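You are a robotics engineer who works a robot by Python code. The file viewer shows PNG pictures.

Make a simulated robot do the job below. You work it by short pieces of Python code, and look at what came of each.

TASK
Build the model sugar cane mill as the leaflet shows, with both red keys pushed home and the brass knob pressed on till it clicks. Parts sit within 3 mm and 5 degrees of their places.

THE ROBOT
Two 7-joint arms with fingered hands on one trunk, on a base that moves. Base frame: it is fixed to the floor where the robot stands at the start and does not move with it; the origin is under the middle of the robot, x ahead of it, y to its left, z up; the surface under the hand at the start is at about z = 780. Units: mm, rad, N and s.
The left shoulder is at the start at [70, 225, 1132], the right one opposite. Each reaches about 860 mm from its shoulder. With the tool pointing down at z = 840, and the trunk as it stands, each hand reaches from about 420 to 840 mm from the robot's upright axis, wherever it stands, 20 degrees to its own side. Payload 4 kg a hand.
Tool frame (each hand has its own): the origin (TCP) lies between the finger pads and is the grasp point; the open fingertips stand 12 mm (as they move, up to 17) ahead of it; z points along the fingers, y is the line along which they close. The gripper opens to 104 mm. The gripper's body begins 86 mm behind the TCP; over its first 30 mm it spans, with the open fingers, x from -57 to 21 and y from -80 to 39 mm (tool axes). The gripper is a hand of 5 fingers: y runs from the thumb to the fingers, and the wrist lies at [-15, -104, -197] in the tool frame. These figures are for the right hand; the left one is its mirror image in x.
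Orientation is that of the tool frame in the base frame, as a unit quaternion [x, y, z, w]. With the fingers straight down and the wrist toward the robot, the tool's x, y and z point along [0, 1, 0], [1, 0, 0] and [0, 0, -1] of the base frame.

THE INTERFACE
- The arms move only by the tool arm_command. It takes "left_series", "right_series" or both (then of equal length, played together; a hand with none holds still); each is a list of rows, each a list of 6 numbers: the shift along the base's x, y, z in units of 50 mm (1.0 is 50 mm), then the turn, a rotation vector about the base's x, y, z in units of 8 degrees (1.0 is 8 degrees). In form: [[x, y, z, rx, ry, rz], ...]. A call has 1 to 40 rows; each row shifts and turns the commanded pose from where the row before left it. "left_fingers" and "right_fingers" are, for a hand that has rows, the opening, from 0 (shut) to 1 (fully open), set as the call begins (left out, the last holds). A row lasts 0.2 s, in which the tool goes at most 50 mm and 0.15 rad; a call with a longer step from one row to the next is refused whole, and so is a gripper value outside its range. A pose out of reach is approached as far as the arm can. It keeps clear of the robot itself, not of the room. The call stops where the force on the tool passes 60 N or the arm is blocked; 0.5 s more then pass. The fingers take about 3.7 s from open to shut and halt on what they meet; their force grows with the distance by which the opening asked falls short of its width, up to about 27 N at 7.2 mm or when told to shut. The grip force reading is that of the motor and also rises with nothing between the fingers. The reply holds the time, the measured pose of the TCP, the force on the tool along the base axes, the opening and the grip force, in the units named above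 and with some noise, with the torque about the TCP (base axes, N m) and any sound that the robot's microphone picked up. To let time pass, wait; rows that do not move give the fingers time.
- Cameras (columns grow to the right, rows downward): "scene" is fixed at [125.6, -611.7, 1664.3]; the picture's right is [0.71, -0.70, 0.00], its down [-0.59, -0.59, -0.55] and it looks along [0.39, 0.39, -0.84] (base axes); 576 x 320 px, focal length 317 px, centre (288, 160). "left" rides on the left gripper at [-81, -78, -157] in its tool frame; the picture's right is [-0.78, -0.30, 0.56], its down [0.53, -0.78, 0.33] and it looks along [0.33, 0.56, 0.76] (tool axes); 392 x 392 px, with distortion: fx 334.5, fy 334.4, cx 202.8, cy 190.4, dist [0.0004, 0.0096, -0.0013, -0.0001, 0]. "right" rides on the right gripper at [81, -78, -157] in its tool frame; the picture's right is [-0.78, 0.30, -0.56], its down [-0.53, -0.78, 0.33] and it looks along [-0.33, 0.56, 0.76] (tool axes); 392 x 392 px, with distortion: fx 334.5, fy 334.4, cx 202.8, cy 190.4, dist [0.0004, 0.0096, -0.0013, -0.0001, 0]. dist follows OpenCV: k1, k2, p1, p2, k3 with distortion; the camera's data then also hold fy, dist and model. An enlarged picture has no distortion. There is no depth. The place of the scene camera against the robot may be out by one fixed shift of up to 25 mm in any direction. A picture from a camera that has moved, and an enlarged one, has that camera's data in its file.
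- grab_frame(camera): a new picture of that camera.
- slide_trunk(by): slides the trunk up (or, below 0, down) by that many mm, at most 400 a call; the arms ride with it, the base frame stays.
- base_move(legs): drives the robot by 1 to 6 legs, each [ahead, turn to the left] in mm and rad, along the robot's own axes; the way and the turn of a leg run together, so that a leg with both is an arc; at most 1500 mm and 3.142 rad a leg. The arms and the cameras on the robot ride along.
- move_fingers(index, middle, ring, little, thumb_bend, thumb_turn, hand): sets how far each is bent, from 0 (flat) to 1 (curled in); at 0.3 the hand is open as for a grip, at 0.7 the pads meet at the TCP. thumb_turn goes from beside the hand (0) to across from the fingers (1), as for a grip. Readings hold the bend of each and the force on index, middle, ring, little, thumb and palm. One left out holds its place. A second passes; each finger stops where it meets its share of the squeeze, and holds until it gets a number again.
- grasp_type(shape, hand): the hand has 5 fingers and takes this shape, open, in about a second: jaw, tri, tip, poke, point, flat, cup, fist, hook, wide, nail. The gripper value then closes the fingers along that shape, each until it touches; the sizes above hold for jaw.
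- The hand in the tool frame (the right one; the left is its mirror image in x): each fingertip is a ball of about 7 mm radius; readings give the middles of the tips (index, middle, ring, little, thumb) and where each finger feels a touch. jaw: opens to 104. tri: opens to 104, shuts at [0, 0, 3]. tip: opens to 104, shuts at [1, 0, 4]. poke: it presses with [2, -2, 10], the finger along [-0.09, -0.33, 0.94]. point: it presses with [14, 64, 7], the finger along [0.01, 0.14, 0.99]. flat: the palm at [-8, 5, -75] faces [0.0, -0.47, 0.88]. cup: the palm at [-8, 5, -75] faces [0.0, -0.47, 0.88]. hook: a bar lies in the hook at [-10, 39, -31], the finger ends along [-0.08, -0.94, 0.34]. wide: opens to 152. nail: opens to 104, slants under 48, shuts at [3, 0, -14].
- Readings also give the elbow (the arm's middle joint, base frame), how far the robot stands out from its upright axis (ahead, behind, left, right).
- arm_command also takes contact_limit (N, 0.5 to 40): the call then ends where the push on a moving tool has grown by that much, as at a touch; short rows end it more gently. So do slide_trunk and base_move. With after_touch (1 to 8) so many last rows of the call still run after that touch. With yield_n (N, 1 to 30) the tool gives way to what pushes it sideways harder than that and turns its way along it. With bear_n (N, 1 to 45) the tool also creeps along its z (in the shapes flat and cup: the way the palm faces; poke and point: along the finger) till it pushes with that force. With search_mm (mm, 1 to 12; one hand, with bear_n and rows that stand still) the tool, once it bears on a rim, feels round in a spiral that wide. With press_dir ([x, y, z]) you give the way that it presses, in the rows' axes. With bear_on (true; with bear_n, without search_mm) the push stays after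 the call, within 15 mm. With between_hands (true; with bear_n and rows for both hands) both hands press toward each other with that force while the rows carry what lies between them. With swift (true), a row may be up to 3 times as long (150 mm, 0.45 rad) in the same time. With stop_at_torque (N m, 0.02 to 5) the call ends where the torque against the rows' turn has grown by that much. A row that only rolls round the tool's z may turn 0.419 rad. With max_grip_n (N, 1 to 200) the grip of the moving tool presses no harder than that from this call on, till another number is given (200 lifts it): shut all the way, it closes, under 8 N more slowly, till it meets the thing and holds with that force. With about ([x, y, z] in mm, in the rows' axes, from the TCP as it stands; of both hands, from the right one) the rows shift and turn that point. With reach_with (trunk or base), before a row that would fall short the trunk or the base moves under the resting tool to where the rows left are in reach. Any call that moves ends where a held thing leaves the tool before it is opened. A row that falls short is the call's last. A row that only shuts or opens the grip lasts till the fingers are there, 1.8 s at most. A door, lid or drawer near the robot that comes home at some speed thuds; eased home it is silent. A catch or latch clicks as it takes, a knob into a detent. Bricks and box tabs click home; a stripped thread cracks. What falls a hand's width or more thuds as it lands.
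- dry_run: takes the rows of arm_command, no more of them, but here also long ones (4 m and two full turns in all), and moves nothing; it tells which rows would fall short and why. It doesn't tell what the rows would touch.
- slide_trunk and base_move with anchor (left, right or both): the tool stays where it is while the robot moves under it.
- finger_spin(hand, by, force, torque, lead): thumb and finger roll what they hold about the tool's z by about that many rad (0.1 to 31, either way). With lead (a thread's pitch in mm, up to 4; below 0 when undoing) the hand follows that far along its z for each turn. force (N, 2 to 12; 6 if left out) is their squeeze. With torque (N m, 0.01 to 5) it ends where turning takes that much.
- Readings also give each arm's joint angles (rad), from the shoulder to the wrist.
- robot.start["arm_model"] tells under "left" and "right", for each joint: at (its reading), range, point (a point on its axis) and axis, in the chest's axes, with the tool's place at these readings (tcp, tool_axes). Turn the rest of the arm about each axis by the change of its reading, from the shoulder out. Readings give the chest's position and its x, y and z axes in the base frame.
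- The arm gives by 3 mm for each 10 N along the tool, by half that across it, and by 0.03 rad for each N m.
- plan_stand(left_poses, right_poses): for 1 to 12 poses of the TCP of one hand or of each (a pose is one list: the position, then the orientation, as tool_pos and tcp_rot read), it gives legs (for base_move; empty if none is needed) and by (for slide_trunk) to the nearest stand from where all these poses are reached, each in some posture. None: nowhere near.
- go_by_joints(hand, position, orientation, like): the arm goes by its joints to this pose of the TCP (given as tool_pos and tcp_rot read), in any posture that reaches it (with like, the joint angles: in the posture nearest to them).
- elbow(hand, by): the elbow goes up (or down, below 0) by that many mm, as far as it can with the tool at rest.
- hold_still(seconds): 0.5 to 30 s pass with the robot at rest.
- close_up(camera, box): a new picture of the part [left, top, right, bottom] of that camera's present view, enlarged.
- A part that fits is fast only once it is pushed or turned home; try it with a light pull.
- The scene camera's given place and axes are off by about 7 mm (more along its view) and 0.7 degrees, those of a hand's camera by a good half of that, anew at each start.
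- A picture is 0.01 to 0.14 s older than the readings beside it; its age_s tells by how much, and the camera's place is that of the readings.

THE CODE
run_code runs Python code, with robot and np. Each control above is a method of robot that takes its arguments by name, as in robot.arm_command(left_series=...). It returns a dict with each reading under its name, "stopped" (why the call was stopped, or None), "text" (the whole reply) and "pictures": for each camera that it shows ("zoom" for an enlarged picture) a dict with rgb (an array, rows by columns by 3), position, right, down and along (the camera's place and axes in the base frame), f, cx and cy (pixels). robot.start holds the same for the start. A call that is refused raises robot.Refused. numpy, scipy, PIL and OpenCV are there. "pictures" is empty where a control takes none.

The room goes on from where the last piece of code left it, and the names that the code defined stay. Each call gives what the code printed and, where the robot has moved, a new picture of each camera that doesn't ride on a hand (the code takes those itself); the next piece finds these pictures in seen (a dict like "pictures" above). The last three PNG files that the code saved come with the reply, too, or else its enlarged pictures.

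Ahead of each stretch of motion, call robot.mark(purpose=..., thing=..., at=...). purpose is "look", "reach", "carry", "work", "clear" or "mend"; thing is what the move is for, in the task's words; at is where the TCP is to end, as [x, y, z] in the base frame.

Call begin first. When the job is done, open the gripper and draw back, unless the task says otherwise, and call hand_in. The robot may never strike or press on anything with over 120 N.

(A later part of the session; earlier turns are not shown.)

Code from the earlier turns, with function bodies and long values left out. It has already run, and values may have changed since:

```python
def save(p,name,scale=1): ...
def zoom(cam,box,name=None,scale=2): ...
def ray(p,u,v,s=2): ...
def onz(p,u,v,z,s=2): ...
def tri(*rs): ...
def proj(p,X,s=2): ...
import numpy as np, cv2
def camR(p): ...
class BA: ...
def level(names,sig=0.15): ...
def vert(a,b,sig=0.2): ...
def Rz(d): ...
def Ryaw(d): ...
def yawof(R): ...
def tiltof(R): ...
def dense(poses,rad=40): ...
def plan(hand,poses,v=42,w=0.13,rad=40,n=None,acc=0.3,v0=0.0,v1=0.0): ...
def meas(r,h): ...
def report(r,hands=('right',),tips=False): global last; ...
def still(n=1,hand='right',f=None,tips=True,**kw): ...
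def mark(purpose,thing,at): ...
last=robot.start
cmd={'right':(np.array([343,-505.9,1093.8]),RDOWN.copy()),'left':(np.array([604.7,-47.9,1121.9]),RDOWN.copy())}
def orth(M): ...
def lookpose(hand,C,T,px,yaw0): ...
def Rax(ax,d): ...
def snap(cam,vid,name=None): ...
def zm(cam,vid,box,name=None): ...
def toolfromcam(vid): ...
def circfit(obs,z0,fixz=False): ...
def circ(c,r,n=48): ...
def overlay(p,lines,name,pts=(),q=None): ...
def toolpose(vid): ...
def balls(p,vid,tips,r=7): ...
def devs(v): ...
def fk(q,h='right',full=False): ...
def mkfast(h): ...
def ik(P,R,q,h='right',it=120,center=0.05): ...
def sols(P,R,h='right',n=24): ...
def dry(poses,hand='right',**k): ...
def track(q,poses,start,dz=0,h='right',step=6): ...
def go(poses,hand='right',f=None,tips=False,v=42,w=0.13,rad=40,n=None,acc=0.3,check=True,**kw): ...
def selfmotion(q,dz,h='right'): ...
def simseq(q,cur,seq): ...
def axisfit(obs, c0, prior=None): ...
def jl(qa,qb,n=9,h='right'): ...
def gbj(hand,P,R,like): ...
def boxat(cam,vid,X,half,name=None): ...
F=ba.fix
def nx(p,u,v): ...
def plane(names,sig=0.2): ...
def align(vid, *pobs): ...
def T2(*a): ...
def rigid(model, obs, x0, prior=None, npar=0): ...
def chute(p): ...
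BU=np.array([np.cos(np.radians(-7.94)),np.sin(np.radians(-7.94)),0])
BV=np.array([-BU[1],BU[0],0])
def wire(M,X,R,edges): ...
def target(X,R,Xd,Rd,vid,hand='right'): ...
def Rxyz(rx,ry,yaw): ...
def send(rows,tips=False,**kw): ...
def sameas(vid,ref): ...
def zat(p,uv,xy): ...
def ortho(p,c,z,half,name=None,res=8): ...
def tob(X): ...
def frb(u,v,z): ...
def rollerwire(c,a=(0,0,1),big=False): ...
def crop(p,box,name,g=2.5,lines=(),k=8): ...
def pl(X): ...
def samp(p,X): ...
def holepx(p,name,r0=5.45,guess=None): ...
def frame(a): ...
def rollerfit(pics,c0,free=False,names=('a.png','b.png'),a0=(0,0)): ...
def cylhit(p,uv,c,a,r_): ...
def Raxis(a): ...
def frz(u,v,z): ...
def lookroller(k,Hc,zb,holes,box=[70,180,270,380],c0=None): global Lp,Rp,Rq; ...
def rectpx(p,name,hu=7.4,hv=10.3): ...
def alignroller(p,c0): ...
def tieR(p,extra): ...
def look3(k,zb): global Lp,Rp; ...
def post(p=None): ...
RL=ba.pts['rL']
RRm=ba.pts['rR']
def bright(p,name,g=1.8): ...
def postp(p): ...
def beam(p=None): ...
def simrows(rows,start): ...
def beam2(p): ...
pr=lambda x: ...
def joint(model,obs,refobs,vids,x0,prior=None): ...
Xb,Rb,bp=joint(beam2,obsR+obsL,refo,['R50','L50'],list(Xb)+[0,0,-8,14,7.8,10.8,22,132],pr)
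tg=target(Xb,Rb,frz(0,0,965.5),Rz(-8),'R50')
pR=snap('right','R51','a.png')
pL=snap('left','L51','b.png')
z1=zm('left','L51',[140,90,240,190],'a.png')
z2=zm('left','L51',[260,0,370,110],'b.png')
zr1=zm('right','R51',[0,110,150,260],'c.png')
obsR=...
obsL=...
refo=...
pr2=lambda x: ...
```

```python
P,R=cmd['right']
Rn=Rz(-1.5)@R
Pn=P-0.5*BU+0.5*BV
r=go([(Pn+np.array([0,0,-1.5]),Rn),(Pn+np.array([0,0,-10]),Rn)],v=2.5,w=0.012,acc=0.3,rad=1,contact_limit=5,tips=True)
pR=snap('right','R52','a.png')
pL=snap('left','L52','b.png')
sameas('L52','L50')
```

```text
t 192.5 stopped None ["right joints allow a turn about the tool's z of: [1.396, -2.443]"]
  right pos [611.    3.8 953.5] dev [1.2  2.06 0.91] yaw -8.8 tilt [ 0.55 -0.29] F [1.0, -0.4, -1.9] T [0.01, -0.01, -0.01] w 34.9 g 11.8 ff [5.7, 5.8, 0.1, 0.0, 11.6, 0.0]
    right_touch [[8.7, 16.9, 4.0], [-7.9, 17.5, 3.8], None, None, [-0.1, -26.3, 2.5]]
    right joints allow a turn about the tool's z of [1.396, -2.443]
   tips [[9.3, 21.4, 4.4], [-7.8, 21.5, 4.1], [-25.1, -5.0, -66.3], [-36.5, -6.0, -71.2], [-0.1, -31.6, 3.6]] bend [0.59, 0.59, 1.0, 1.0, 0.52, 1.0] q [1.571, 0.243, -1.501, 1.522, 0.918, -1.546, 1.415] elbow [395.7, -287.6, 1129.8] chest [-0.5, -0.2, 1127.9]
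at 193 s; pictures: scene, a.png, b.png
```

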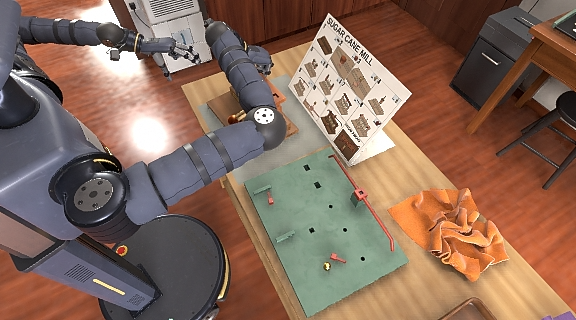

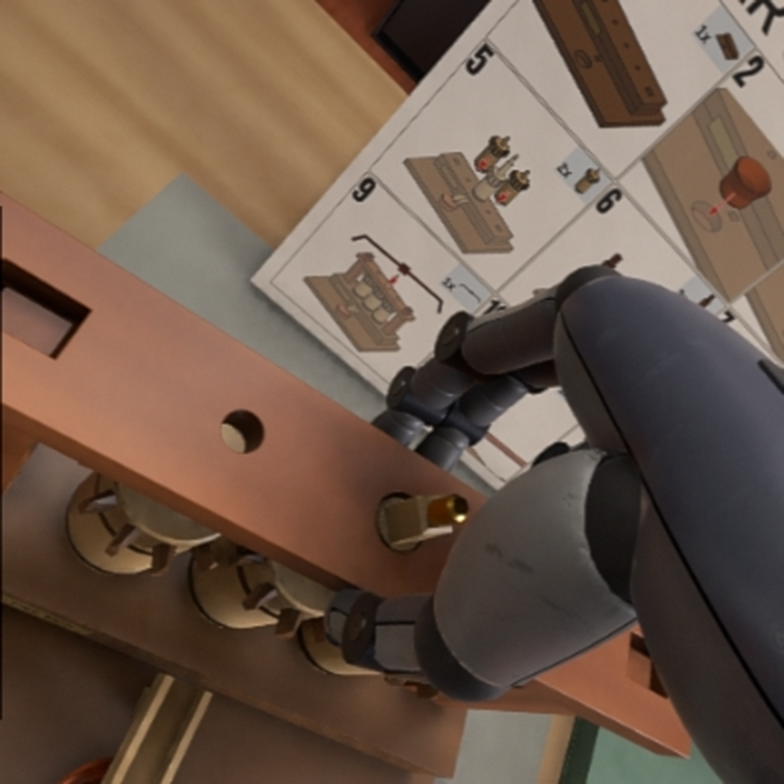

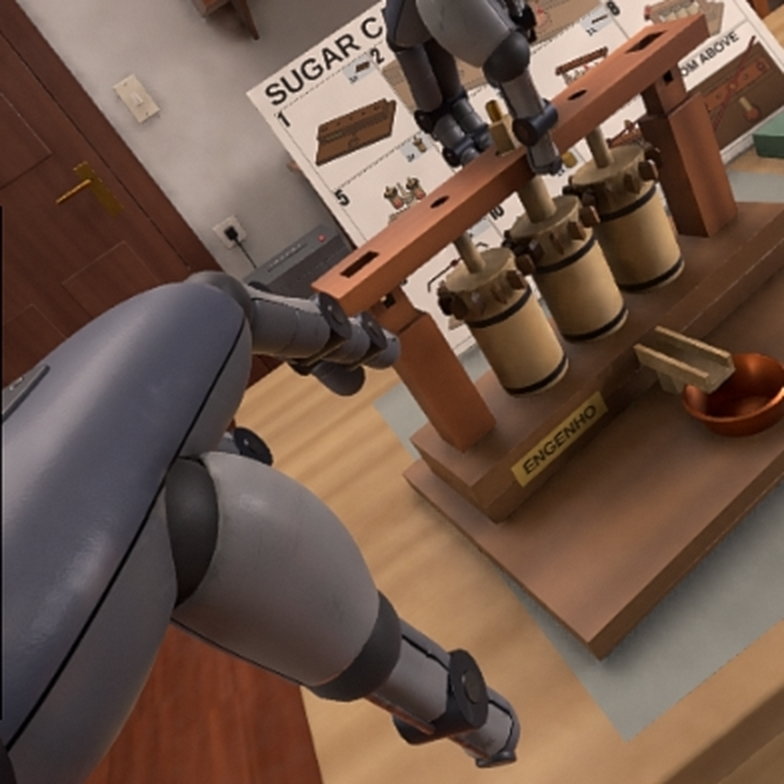

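```python
P,R=cmd['right']
r=go([(P+np.array([0,0,-32]),R)],v=3,acc=0.4,contact_limit=7,tips=True)
print(cmd['right'][0])
pR=snap('right','R53','a.png')
pL=snap('left','L53','b.png')
sameas('L53','L50')
```

```text
(planned end [609.8    1.74 920.59] got [609.8    1.74 926.28] )
t 195.8 stopped stopped in row 13 (right hand): the force on the tool changed by as much as was asked; the commanded pose now lies on the row's line, as far along as the tool got ["right joints allow a turn about the tool's z of: [1.571, -2.443]", "stopped in row 13 (right hand): the force on the tool changed by as much as was asked; the commanded pose now lies on the row's line, as far along as the tool got"]
  right pos [610.2   1.9 927.7] dev [0.4  0.16 1.42] yaw -8.8 tilt [ 0.39 -0.27] F [0.0, 0.3, 1.8] T [0.0, 0.06, 0.04] w 35.4 g 12.3 ff [5.8, 6.0, 0.1, 0.0, 12.3, 0.0]
    right_touch [[8.6, 17.4, 3.6], [-7.6, 16.4, 3.9], None, None, [1.0, -27.3, 3.3]]
    right joints allow a turn about the tool's z of [1.571, -2.443]
   tips [[9.3, 21.4, 4.4], [-7.8, 21.5, 4.1], [-25.1, -5.0, -66.3], [-36.5, -6.0, -71.2], [-0.1, -31.6, 3.6]] bend [0.59, 0.59, 1.0, 1.0, 0.52, 1.0] q [1.529, 0.246, -1.534, 1.525, 0.88, -1.51, 1.442] elbow [393.9, -286.9, 1116.7] chest [-0.0, -0.6, 1129.5]
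[609.8    1.74 926.28]
at 196 s; pictures: scene, a.png, b.png
```

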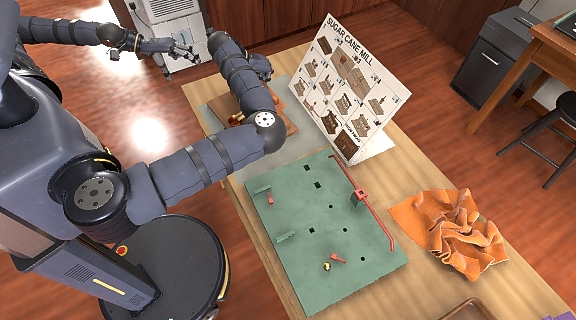

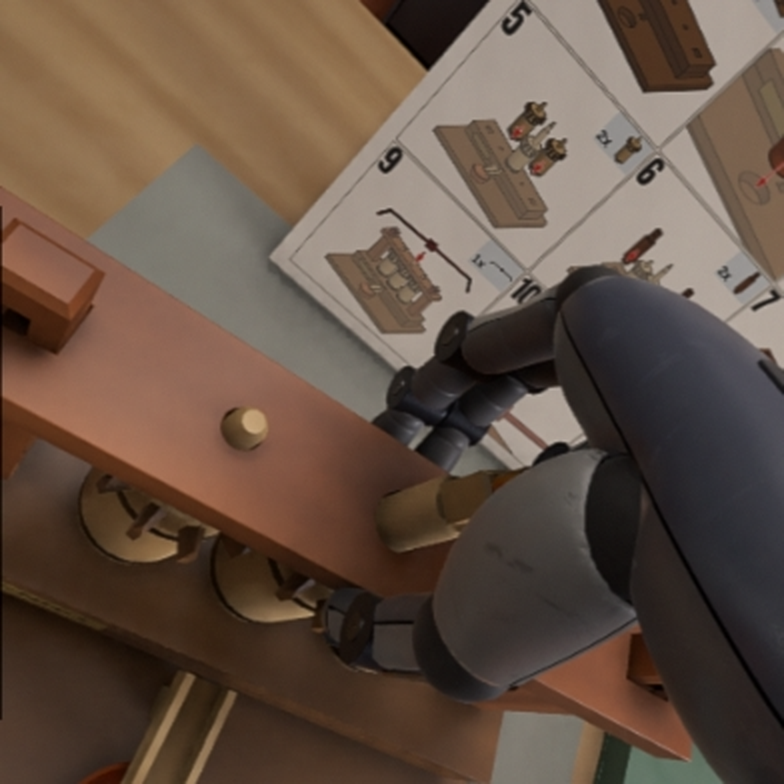

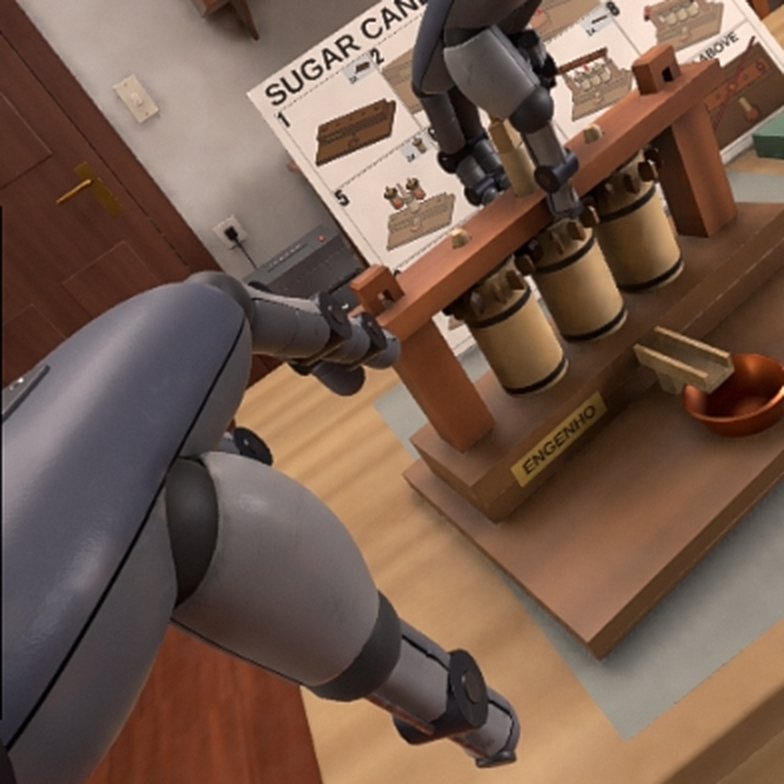

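```python
z1=zm('left','L53',[160,115,230,185],'a.png')
z2=zm('left','L53',[300,10,370,80],'b.png')
zr1=zm('right','R53',[0,100,100,200],'c.png')
bright(z1,'a.png',1.5);bright(z2,'b.png',1.5);bright(zr1,'c.png',1.5)
```

```text
at 196 s; pictures: a.png, b.png, c.png
```

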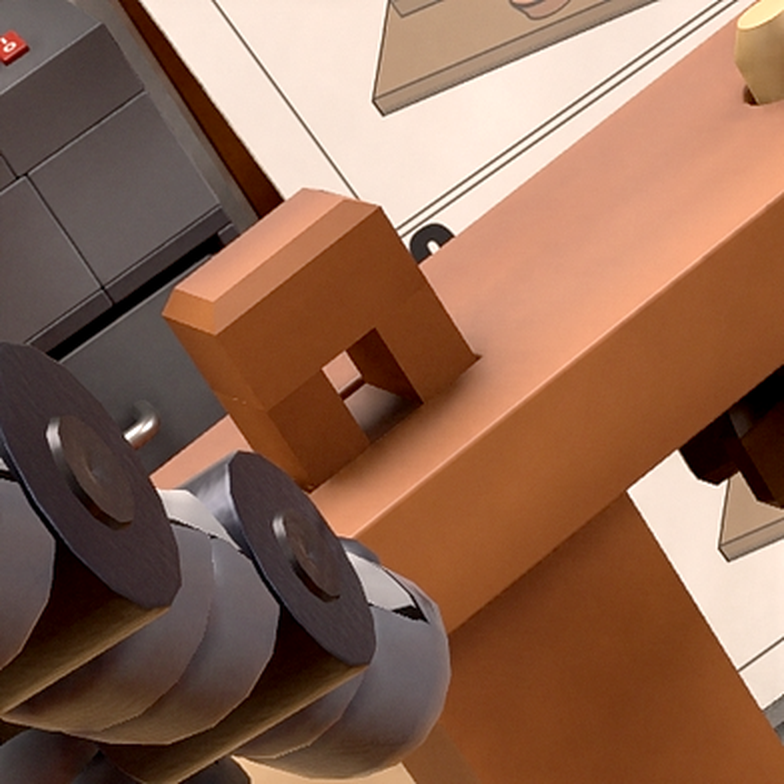

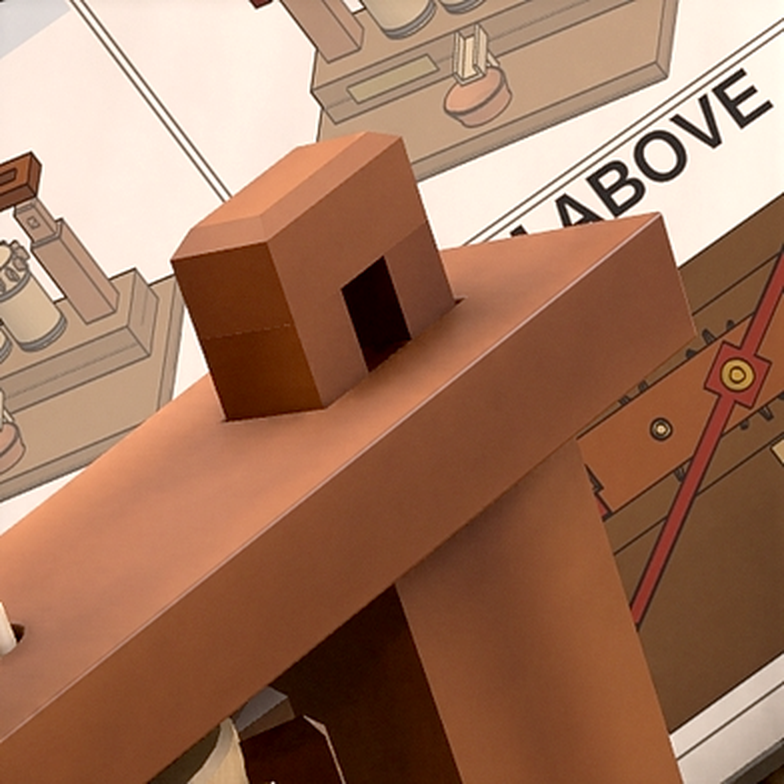

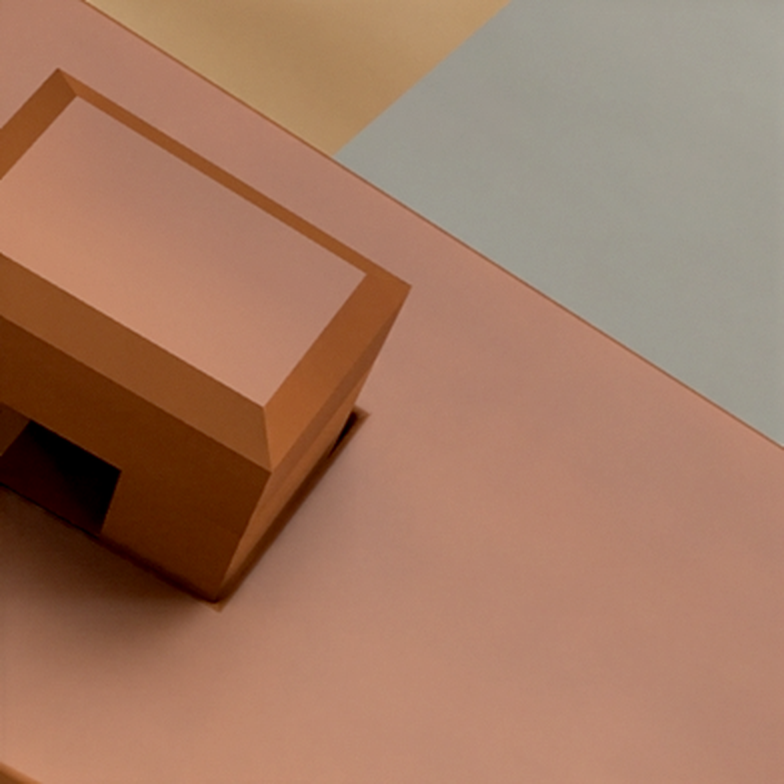

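```python
def onu(p,uv,u):
    q=F(p); X0=np.array(q['position'],float); X1=onz(q,uv[0],uv[1],800.)
    X1=np.array(list(X1)[:2]+[800.]) if len(X1)==2 else np.array(X1)
    a=tob(X0)[0];b=tob(X1)[0];t=(u-a)/(b-a);X=X0+t*(X1-X0);return np.r_[tob(X)[:2],X[2]]
zA=obsL[0][0]; zB=obsL[1][0]
print('L hole',[onu(zA,uv,-7).round(1) for uv in [(384,450),(421,424),(457,478),(419,505)]],'tenon base',onu(zA,(541,528),-7),'shoulder',onu(zA,(586,519),-13))
print('R hole',[onu(zB,uv,-7).round(1) for uv in [(501,254),(526,232),(543,286),(518,306)]],'tenon base',onu(zB,(517,405),-7),onu(zB,(598,341),-7),'shoulder',onu(zB,(527,421),-13))
print('now L hole top',onu(z1,(322,368),-7),onu(z1,(376,327),-7),'beam line',onu(z1,(371,443),-7.8),onu(z1,(481,355),-7.8),'front top edge',onu(z1,(355,538),-22),onu(z1,(780,188),-22),'front bottom',onu(z1,(452,632),-22),onu(z1,(780,368),-22))
print('now R hole top',onu(z2,(341,289),-7),onu(z2,(384,254),-7),'beam line',onu(z2,(327,409),-7.8),onu(z2,(464,298),-7.8),'front top edge',onu(z2,(659,212),-22),onu(z2,(2,742),-22),'front bottom',onu(z2,(697,335),-22),onu(z2,(170,780),-22))
print('back top', onu(z1,(455,233),22),onu(z1,(152,472),22),onu(z2,(207,375),22))
```

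```text
L hole [array([ -7. , 111.2, 938.4]), array([ -7. , 104.9, 938. ]), array([ -7. , 104.8, 928.6]), array([ -7. , 111.3, 929. ])] tenon base [ -7.    98.48 914.95] shoulder [-13.    94.11 914.47]
R hole [array([  -7. , -103.9,  937.9]), array([  -7. , -110. ,  938.2]), array([  -7. , -109.8,  928.9]), array([  -7. , -103.8,  928.9])] tenon base [ -7.   -97.17 915.06] [  -7.   -117.01  914.81] shoulder [-13.   -92.62 914.4 ]
now L hole top [ -7.   111.76 938.13] [ -7.   105.23 938.  ] beam line [ -7.8  111.95 929.5 ] [ -7.8   98.22 929.5 ] front top edge [-22.   121.62 929.1 ] [-22.    69.29 929.73] front bottom [-22.   118.88 915.64] [-22.    78.18 915.35]
now R hole top [  -7.   -103.78  937.72] [  -7.   -110.34  937.8 ] beam line [ -7.8  -96.51 928.54] [  -7.8  -117.61  928.66] front top edge [ -22.   -130.63  928.5 ] [-22.   -34.44 928.42] front bottom [ -22.   -130.91  914.9 ] [-22.   -50.96 913.63]
back top [ 22.    84.89 929.5 ] [ 22.   125.1  929.54] [  22.   -109.57  928.4 ]
at 196 s; pictures: none, as the robot has not moved
```

```python
s1=boxat('scene','S',[402,-545,808],14,'a.png')
s2=boxat('scene','S',[394,-285,808],14,'b.png')
q=last['right_joint angles']
K1=np.array([397.2,-533,811.5]);K2=np.array([387.9,-297,811.5])
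up=lambda X,d:np.array(X,float)+np.array([0,0,d])
KL=frz(-15,108,941.5);KR=frz(-15,-108,941.5)
def seq(q,lst,start,h='right'):
    for name,poses in lst:
        out=track(q,poses,start,h=h); print(name,out); q=out[0]; start=poses[-1]
    return q,start
leave=[(up(cmd['right'][0],45),Ryaw(-8)),(frz(-20,-150,990),Ryaw(0))]
print('--- k1 -> left post, k2 at 151 -> right post')
q1_,st=seq(q,[('to k1',leave+[(up(K1,60),Ryaw(23)),(K1,Ryaw(23))]),('k1 place L',[(up(K1,60),Ryaw(25)),(np.array([480,-250,960.]),Ryaw(60)),(KL-45*BU,Ryaw(82)),(KL,Ryaw(82))])],cmd['right'])
seq(q1_,[('to k2 151',[(up(KL-45*BU,30),Ryaw(82)),(np.array([450,-200,930.]),Ryaw(125)),(up(K2,50),Ryaw(151)),(K2,Ryaw(151))]),('place R',[(up(K2,50),Ryaw(151)),(KR-45*BU,Ryaw(82)),(KR,Ryaw(82))])],st)
print('--- k2 at -28 -> right post at -98')
seq(q1_,[('to k2 -28',[(up(KL-45*BU,30),Ryaw(82)),(np.array([450,-200,930.]),Ryaw(20)),(up(K2,50),Ryaw(-28)),(K2,Ryaw(-28))]),('place R',[(up(K2,50),Ryaw(-28)),(KR-45*BU,Ryaw(-98)),(KR,Ryaw(-98))])],st)
print('--- left hand k2')
seq(last['left_joint angles'],[('to k2',[(np.array([420,-100,940.]),Ryaw(-10)),(up(K2,50),Ryaw(-28.5)),(K2,Ryaw(-28.5))]),('place L',[(up(K2,50),Ryaw(-28)),(np.array([450,-50,941.]),Ryaw(-70)),(KL-45*BU,Ryaw(-98)),(KL,Ryaw(-98))])],cmd['left'],h='left')
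print([j['range'] for j in robot.start['arm_model']['right']['joints']] if 'joints' in robot.start['arm_model']['right'] else robot.start['arm_model']['right'].keys())
```

```text
--- k1 -> left post, k2 at 151 -> right post
to k1 (array([ 1.34,  1.76, -1.77,  1.71,  2.04, -0.6 , -0.78]), np.float64(0.38), np.float64(0.014), array([  27., -552., 1138.]))
k1 place L (array([ 1.52,  0.06, -1.44,  0.97,  1.8 , -1.1 , -0.6 ]), np.float64(0.46), np.float64(0.005), array([ 400., -225., 1117.]))
to k2 151 (array([ 1.17,  1.07, -1.42,  1.72,  1.94, -1.67, -2.  ]), np.float64(0.27), np.float64(0.003), array([ 233., -505., 1066.]))
place R (array([ 1.45,  0.65, -1.36,  1.44,  1.87, -1.19, -0.71]), np.float64(0.28), np.float64(0.004), array([ 343., -409., 1103.]))
--- k2 at -28 -> right post at -98
to k2 -28 (array([ 1.32,  1.29, -1.85,  2.45,  0.47, -1.45,  1.86]), np.float64(0.0), np.float64(0.008), array([ 176., -536., 1099.]))
place R (array([ 1.74,  0.12, -1.84,  1.17,  1.55, -2.  ,  2.68]), np.float64(0.0), np.float64(0.125), array([ 396., -246., 1183.]))
--- left hand k2
to k2 (array([ 0.95, -0.4 , -1.46,  1.32,  0.34, -1.48,  1.12]), np.float64(0.0), np.float64(0.085), array([312.,  78., 962.]))
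place L (array([ 1.27,  0.42, -0.92,  1.1 ,  1.66, -1.61, -1.09]), np.float64(0.0), np.float64(0.062), array([ 368.,  344., 1052.]))
dict_keys(['at', 'range', 'point', 'axis', 'slides', 'tcp', 'tool_axes'])
at 196 s; pictures: a.png, b.png
```

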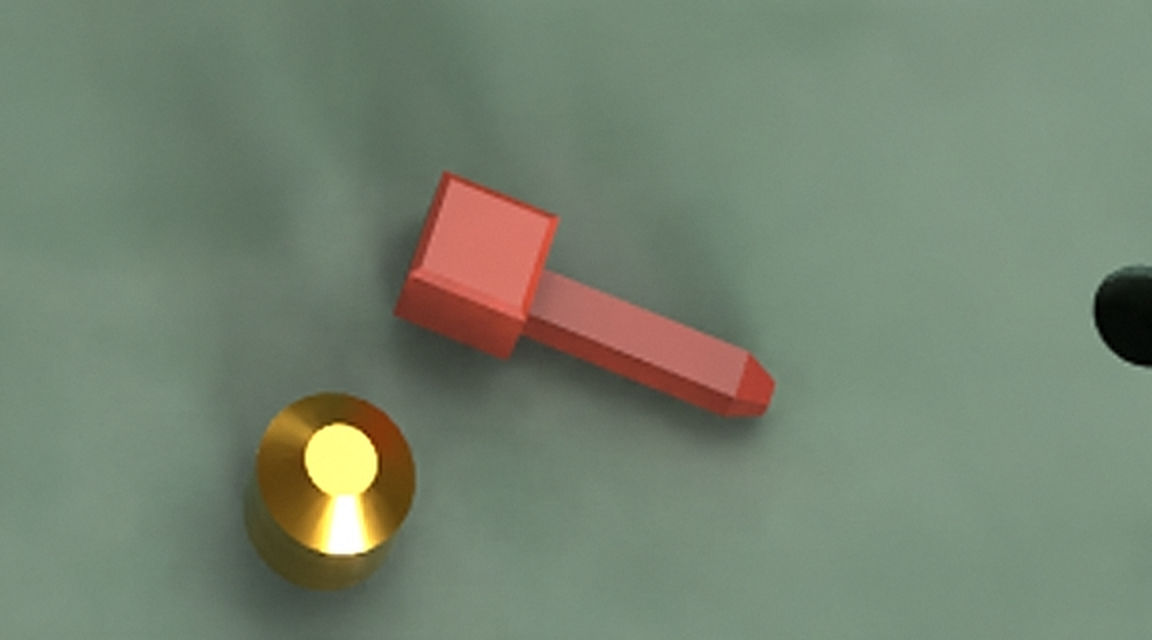

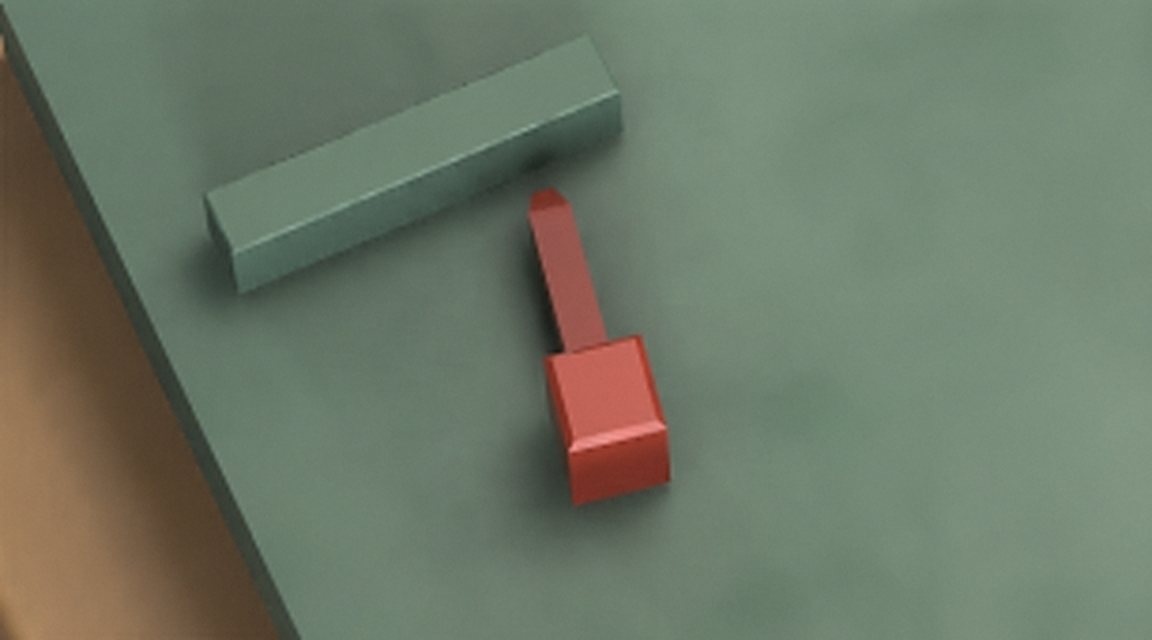

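```python
def key(p=None):
    if p is None or len(p)==0: p=kp
    hl,hw,H,sw,sh,L,tl,c,z0=p
    M={}
    for a,su in (('f',1),('r',-1)):
        for b,sv in (('l',1),('r',-1)):
            M['c'+a+b]=[su*hl,sv*hw,H-0.8];M['b'+a+b]=[su*hl,sv*hw,0];M['t'+a+b]=[su*(hl-.8),sv*(hw-.8),H]
    for b,sv in (('l',1),('r',-1)):
        M['st'+b]=[hl,sv*sw,z0+sh];M['sb'+b]=[hl,sv*sw,z0]
        M['et'+b]=[hl+L-tl,sv*sw,z0+sh];M['eb'+b]=[hl+L-tl,sv*sw,z0]
        M['pt'+b]=[hl+L,sv*(sw-c),z0+sh-c];M['pb'+b]=[hl+L,sv*(sw-c),z0+c]
    return M
KE=['cfl cfr crr crl cfl','bfl bfr brr brl bfl','stl etl ptl ptr etr str','sbl ebl pbl pbr ebr sbr']
kp0=np.array([7,7,16,2.8,8.4,30,4,1.3,0])
o1=[(s1,{'crl':(444,172),'cfl':(559,217),'cfr':(527,322),'crr':(409,276),'brr':(394,314),'bfr':(509,359),'trl':(451,177),'tfl':(552,218),'tfr':(523,311),'trr':(419,270),'etl':(750,353),'etr':(736,399),'ebr':(727,416),'ptl':(775,384),'ptr':(767,408),'pbr':(761,417),('str','etr'):[(528,316)],('sbr','ebr'):[(523,334)],('stl','etl'):[(546,269)]})]
o2=[(s2,{'cfl':(546,357),'cfr':(642,336),'crr':(667,428),'crl':(568,451),'brl':(574,505),'brr':(670,482),'etl':(529,212),'etr':(571,203),'ptl':(534,193),'ptr':(556,188),('stl','etl'):[(564,351)],('str','etr'):[(607,341)]})]
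prk=lambda x:np.r_[(x[2]-799)/.1,x[3]/.1,x[4]/.1,(x[6:]-kp0)/np.array([1,1,2,1,1,2,1,1,.3])]
XK1,RK1,kp1=rigid(key,o1,[397,-533,799,0,0,-66]+list(kp0),prk)
XK2,RK2,kp2=rigid(key,o2,[388,-297,799,0,0,61]+list(kp0),prk)
kp=(kp1+kp2)/2
```

```text
pos [ 397.55 -533.17  799.  ] rx,ry,yaw [ -0.     0.   -67.01] par [ 7.02  6.56 16.03  2.92  6.8  29.18  3.7   1.31 -0.11] 
   sd [0.12 0.07 0.1  0.1  0.1  0.24 0.06 0.07 0.42 0.09 0.44 0.14 0.15 0.16 0.29] max res px 4.2
pos [ 387.42 -297.42  799.  ] rx,ry,yaw [ 0.01  0.01 60.81] par [ 6.85  6.46 16.94  2.87  7.46 29.2   3.4   1.37 -0.07] 
   sd [0.13 0.17 0.1  0.1  0.1  0.23 0.12 0.09 0.43 0.11 1.14 0.67 0.24 0.18 0.3 ] max res px 1.7
at 196 s; pictures: none, as the robot has not moved
```

```python
P,R=cmd['right']
mark('work','beam',P+np.array([0,0,-1.5]))
r=go([(P+np.array([0,0,-1.8]),R)],v=1,n=2,contact_limit=8)
mark('clear','beam',frz(-20,-150,995))
P,R=cmd['right']
r=go([(P+np.array([0,0,2.5]),R)],f=64,n=5,tips=True)
pL=snap('left','L54');sameas('L54','L50')
z1=zm('left','L54',[160,115,230,185]);z2=zm('left','L54',[300,10,370,80])
bright(z1,'a.png',1.5);bright(z2,'b.png',1.5)
```

```text
t 196.4 stopped None ["right joints allow a turn about the tool's z of: [1.571, -2.443]"]
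  right pos [609.7   1.8 927.5] dev [-0.1   0.06  3.02] yaw -8.8 tilt [ 0.55 -0.29] F [1.2, 0.6, 3.7] T [0.03, 0.05, 0.05] w 35.4 g 12.1 ff [6.2, 6.4, 0.0, 0.0, 11.9, 0.1]
    right_touch [[9.3, 17.3, 4.0], [-8.0, 16.8, 4.2], None, None, [1.4, -27.1, 3.1]]
    right joints allow a turn about the tool's z of [1.571, -2.443]
t 199.4 stopped None ["right joints allow a turn about the tool's z of: [1.571, -2.443]"]
  right pos [610.3   2.3 927.8] dev [0.5  0.56 0.82] yaw -8.8 tilt [ 0.55 -0.29] F [-0.4, -0.6, 0.1] T [-0.01, -0.02, -0.01] w 65.0 g 0.0 ff [0.0, 0.0, 0.0, 0.0, 0.0, 0.0]
    right joints allow a turn about the tool's z of [1.571, -2.443]
   tips [[9.3, 38.4, 4.7], [-8.0, 39.5, 4.0], [-25.6, -7.4, -56.8], [-36.2, -8.3, -62.4], [0.2, -40.0, 2.6]] bend [0.45, 0.45, 0.95, 0.96, 0.44, 0.99] q [1.529, 0.246, -1.532, 1.525, 0.878, -1.511, 1.442] elbow [394.6, -286.4, 1114.7] chest [0.3, -0.6, 1129.6]
at 199 s; pictures: scene, a.png, b.png
```

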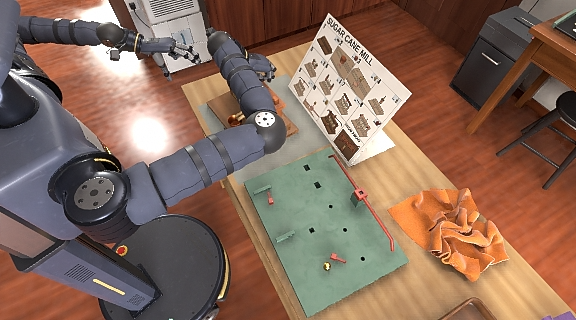

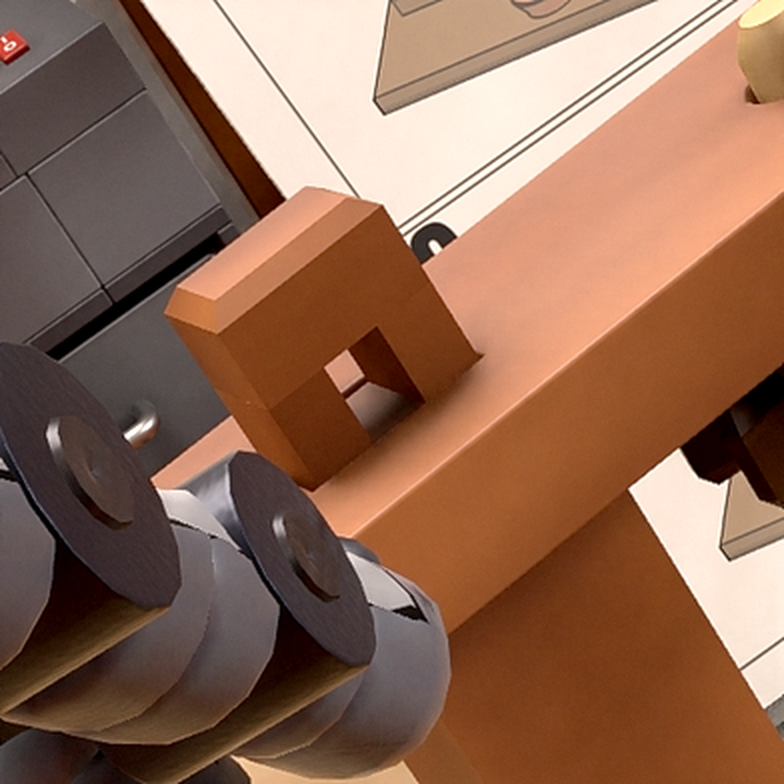

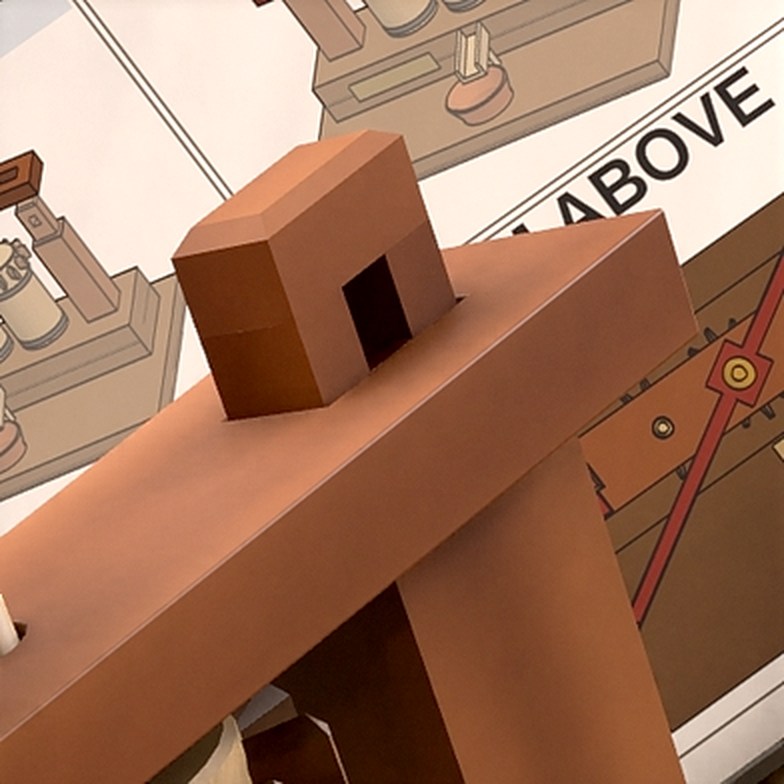

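```python
dK1=RK1[:,0];nK1=RK1[:,1]
yaw1=-67.0+90
P,R=cmd['right']
poses=[(up(P,20),R),(up(P,62)-10*BV,R),(frz(-25,-140,990),Ryaw(0)),(np.array([410,-490,880.]),Ryaw(yaw1)),(np.r_[XK1[:2],860.],Ryaw(yaw1))]
print(track(last['right_joint angles'],poses,cmd['right']))
for Pp,Rp in simrows(plan('right',poses,rad=25),cmd['right'])[:12]: print(tob(Pp)[:2].round(0),Pp[2].round(0),end=' | ')
mark('reach','red key',np.r_[XK1[:2],812.])
r=go(poses,rad=25,tips=True)
```

```text
(array([ 1.37,  1.81, -1.65,  1.75,  1.98, -0.74, -0.69]), np.float64(0.36), np.float64(0.011), array([  11., -550., 1143.]))
[ 3. -0.] 934.0 | [ 3. -2.] 952.0 | [  3. -11.] 980.0 | [ -5. -48.] 989.0 | [-14. -88.] 990.0 | [ -22. -128.] 989.0 | [ -32. -167.] 982.0 | [ -43. -205.] 971.0 | [ -53. -243.] 960.0 | [ -63. -281.] 949.0 | [ -73. -319.] 938.0 | [ -84. -357.] 926.0 | t 203.5 stopped None ["right joints allow a turn about the tool's z of: [3.142, -2.618]"]
  right pos [ 399.9 -533.3  859.8] dev [ 2.35 -0.13 -0.2 ] yaw 22.6 tilt [ 0.1  -0.06] F [0.1, -0.2, -0.5] T [-0.02, 0.0, 0.0] w 65.0 g 0.0 ff [0.1, 0.1, 0.0, 0.0, 0.0, 0.0]
    right joints allow a turn about the tool's z of [3.142, -2.618]
   tips [[9.3, 38.4, 4.7], [-8.0, 39.5, 4.0], [-25.6, -7.4, -56.8], [-36.2, -8.3, -62.4], [0.2, -40.0, 2.6]] bend [0.45, 0.45, 0.95, 0.96, 0.44, 0.99] q [1.332, 1.815, -1.606, 1.758, 1.979, -0.744, -0.675] elbow [11.7, -552.6, 1144.2] chest [0.8, 0.2, 1127.9]
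at 203 s; pictures: scene
```

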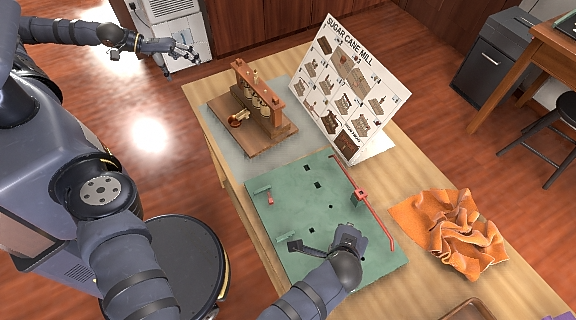

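```python
r=robot.grasp_type(shape='tip',hand='right'); last=r; report(r,tips=True)
pR=snap('right','R55','a.png')
za=boxat('right','R55',[392,-540,805],45,'b.png')
```

```text
t 204.4 stopped None []
  right pos [ 399.6 -533.   859.9] dev [ 2.05  0.17 -0.1 ] yaw 22.6 tilt [-0.06 -0.1 ] F [0.8, -0.6, -1.5] T [0.01, -0.02, 0.02] w 94.5 g 0.2 ff [0.0, 0.0, 0.0, 0.0, 0.0, 0.0]
   tips [[2.0, 55.1, 4.4], [-9.0, -2.9, -43.9], [-25.6, -7.4, -56.8], [-36.2, -8.3, -62.4], [-0.8, -58.8, 2.0]] bend [0.32, 0.91, 0.95, 0.96, 0.34, 0.97] q [1.332, 1.815, -1.606, 1.759, 1.976, -0.744, -0.672] elbow [11.7, -552.6, 1144.2] chest [0.7, 0.3, 1127.9]
at 205 s; pictures: scene, a.png, b.png
```

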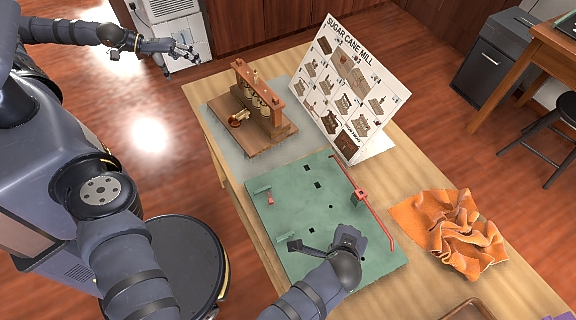

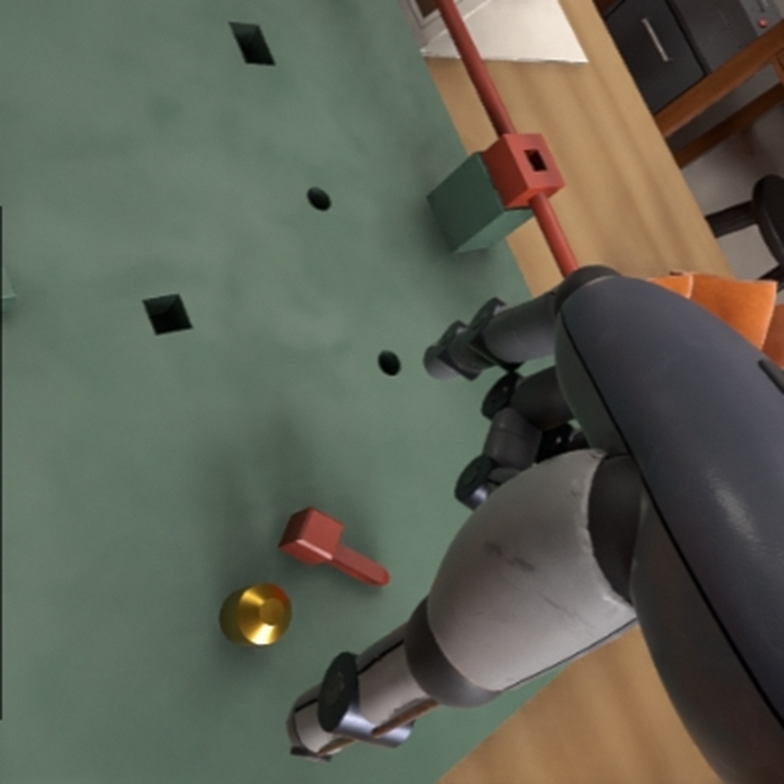

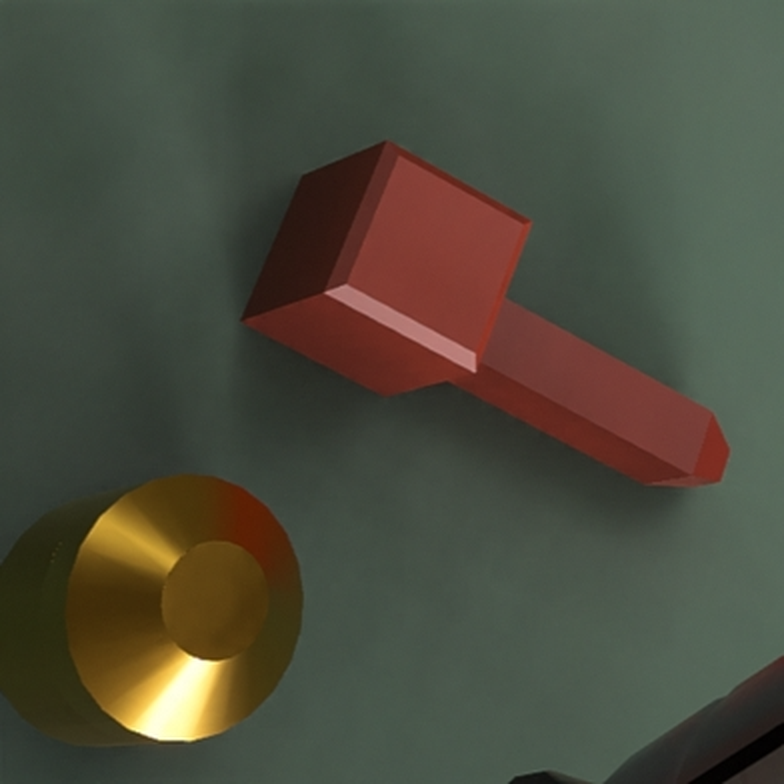

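```python
zhub=boxat('right','R55',[575,-473,840],45,'c.png'); pR55=pR
o3=[(za,{'crl':(387,140),'cfl':(533,221),'cfr':(477,374),'crr':(324,293),'brr':(241,320),'brl':(303,175),'bfr':(387,396),'trl':(401,155),'tfl':(525,224),'tfr':(475,353),'trr':(346,284),'etl':(714,411),'etr':(691,476),'ebr':(648,486),'ptl':(731,449),'ptr':(721,482),('str','etr'):[(482,364)],('sbr','ebr'):[(448,381)],('stl','etl'):[(506,297)]})]
kp0=np.array([7,6.5,17,2.8,8,29,3.6,1.3,0])
prk=lambda x:np.r_[(x[2]-799)/.3,x[3]/.1,x[4]/.1,(x[6:]-kp0)/np.array([1,1,2,1,1,2,1,1,.5])]
XK1,RK1,kp=joint(key,o1+o3,[],['R55'],list(XK1)+[0,0,-67]+list(kp0),prk)
devs('R55')
qz=F(za)
# knob: top circle and shoulder circle centres, from both cameras
print('knob top',T2(za,(215,600),s1,(341.5,459.5)),'shoulder',T2(za,(184.5,608.5),s1,(336,473)))
for z,pp in ((815,[(67,610),(302,600),(185,475),(180,742)]),):
    W=[onz(qz,u,v,z) for u,v in pp];print(W,np.linalg.norm(W[0]-W[1]),np.linalg.norm(W[2]-W[3]))
overlay(za,wire(key(),XK1,RK1,KE),'a.png')
```

```text
pos [ 397.47 -533.2   798.98] mill [-132.96 -559.19  -29.79] rx,ry,yaw [  0.01   0.01 -67.03] par [ 7.02  6.51 16.31  2.95  7.11 29.15  3.65  1.47 -0.02] 
  sd [0.12 0.07 0.3  0.09 0.1  0.16 0.04 0.04 0.2  0.05 0.23 0.12 0.11 0.09 0.27] max res 3.6 dv [-0.02 -0.55  0.25 -1.35 -0.96 -0.95]
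R55 cam-cmd [ 1.06  0.08 -0.37] [-1.48  0.38 -8.5 ] meas-cmd [ 2.05  0.17 -0.1 ] [-1.67  1.1  -7.19]
    [ 365.82 -538.29  819.47] [0.13, 0.13]
    [ 365.59 -538.37  814.49] [0.19, 0.19]
knob top [ 365.82 -538.29  819.47] shoulder [ 365.59 -538.37  814.49]
[array([ 358.93, -532.25,  815.  ]), array([ 372.12, -544.19,  815.  ]), array([ 371.31, -531.44,  815.  ]), array([ 359.09, -544.66,  815.  ])] 17.792113117195097 17.99065696336944
at 207 s; pictures: c.png, a.png
```

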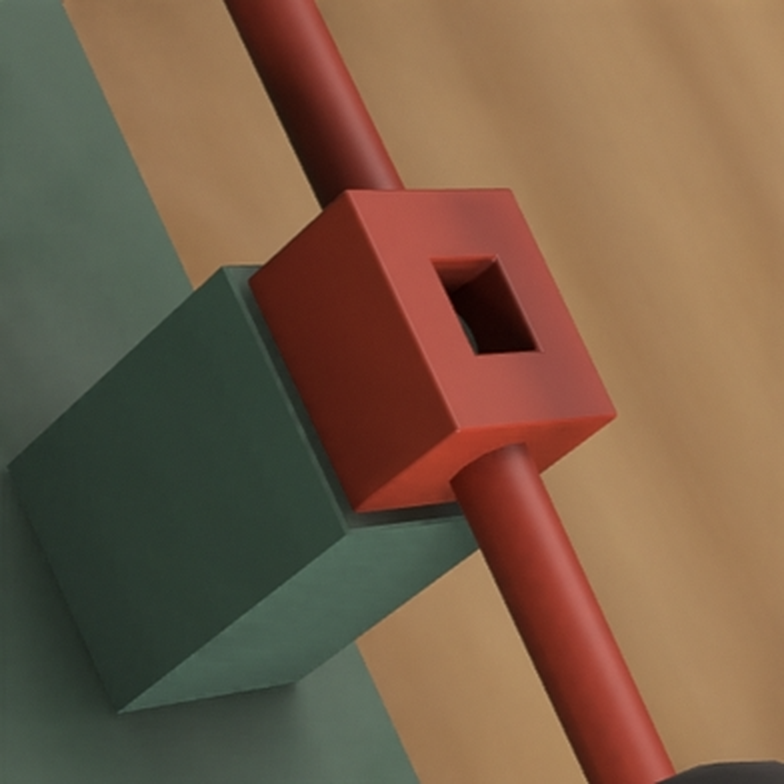

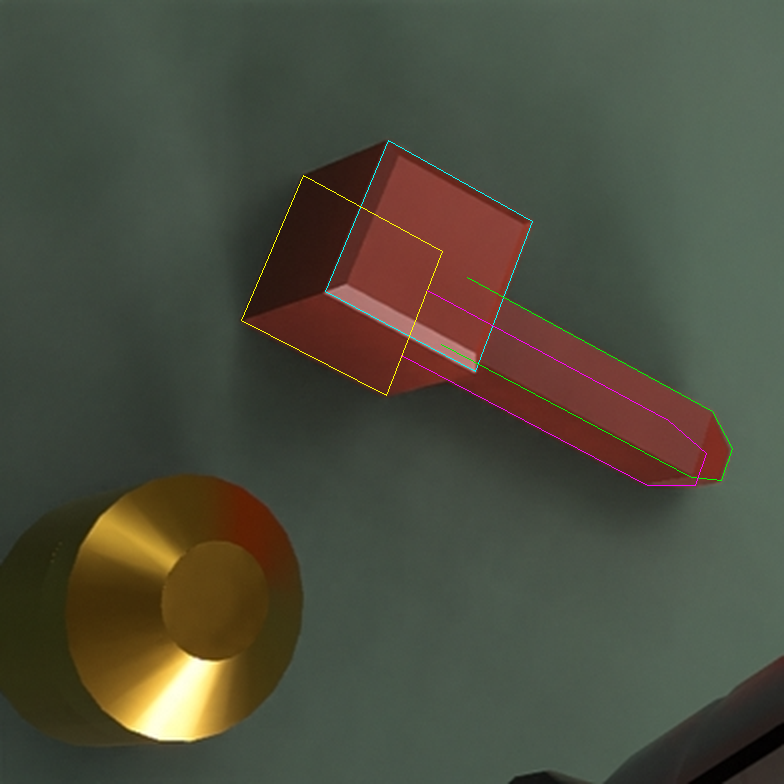

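```python
dK1=RK1[:,0];nK1=RK1[:,1]
KN=np.array([365.6,-538.3,799.])
Pg=XK1+5*dK1+1.0*nK1-np.array([1.0,0,0]);Pg[2]=836
r=go([(Pg,Ryaw(23.4))],f=21,n=12,tips=True)
pR=snap('right','R56','a.png')
za=boxat('right','R56',[390,-538,815],55,'b.png')
```

```text
t 213.4 stopped None ["right joints allow a turn about the tool's z of: [0.349, -2.618]"]
  right pos [ 400.7 -536.4  835.7] dev [ 1.36  1.02 -0.3 ] yaw 23.1 tilt [ 0.1  -0.06] F [0.3, -0.7, -0.2] T [0.02, 0.02, -0.02] w 22.0 g 0.0 ff [0.0, 0.0, 0.0, 0.1, 0.1, 0.0]
    right joints allow a turn about the tool's z of [0.349, -2.618]
   tips [[0.1, 16.0, 4.7], [-8.2, -4.0, -47.1], [-25.6, -7.4, -56.8], [-37.1, -8.3, -62.9], [-0.4, -19.1, 2.4]] bend [0.62, 0.93, 0.95, 0.96, 0.61, 1.0] q [1.314, 1.785, -1.663, 1.723, 2.018, -0.681, -0.74] elbow [21.4, -551.6, 1137.4] chest [0.7, 0.3, 1127.9]
at 213 s; pictures: scene, a.png, b.png
```

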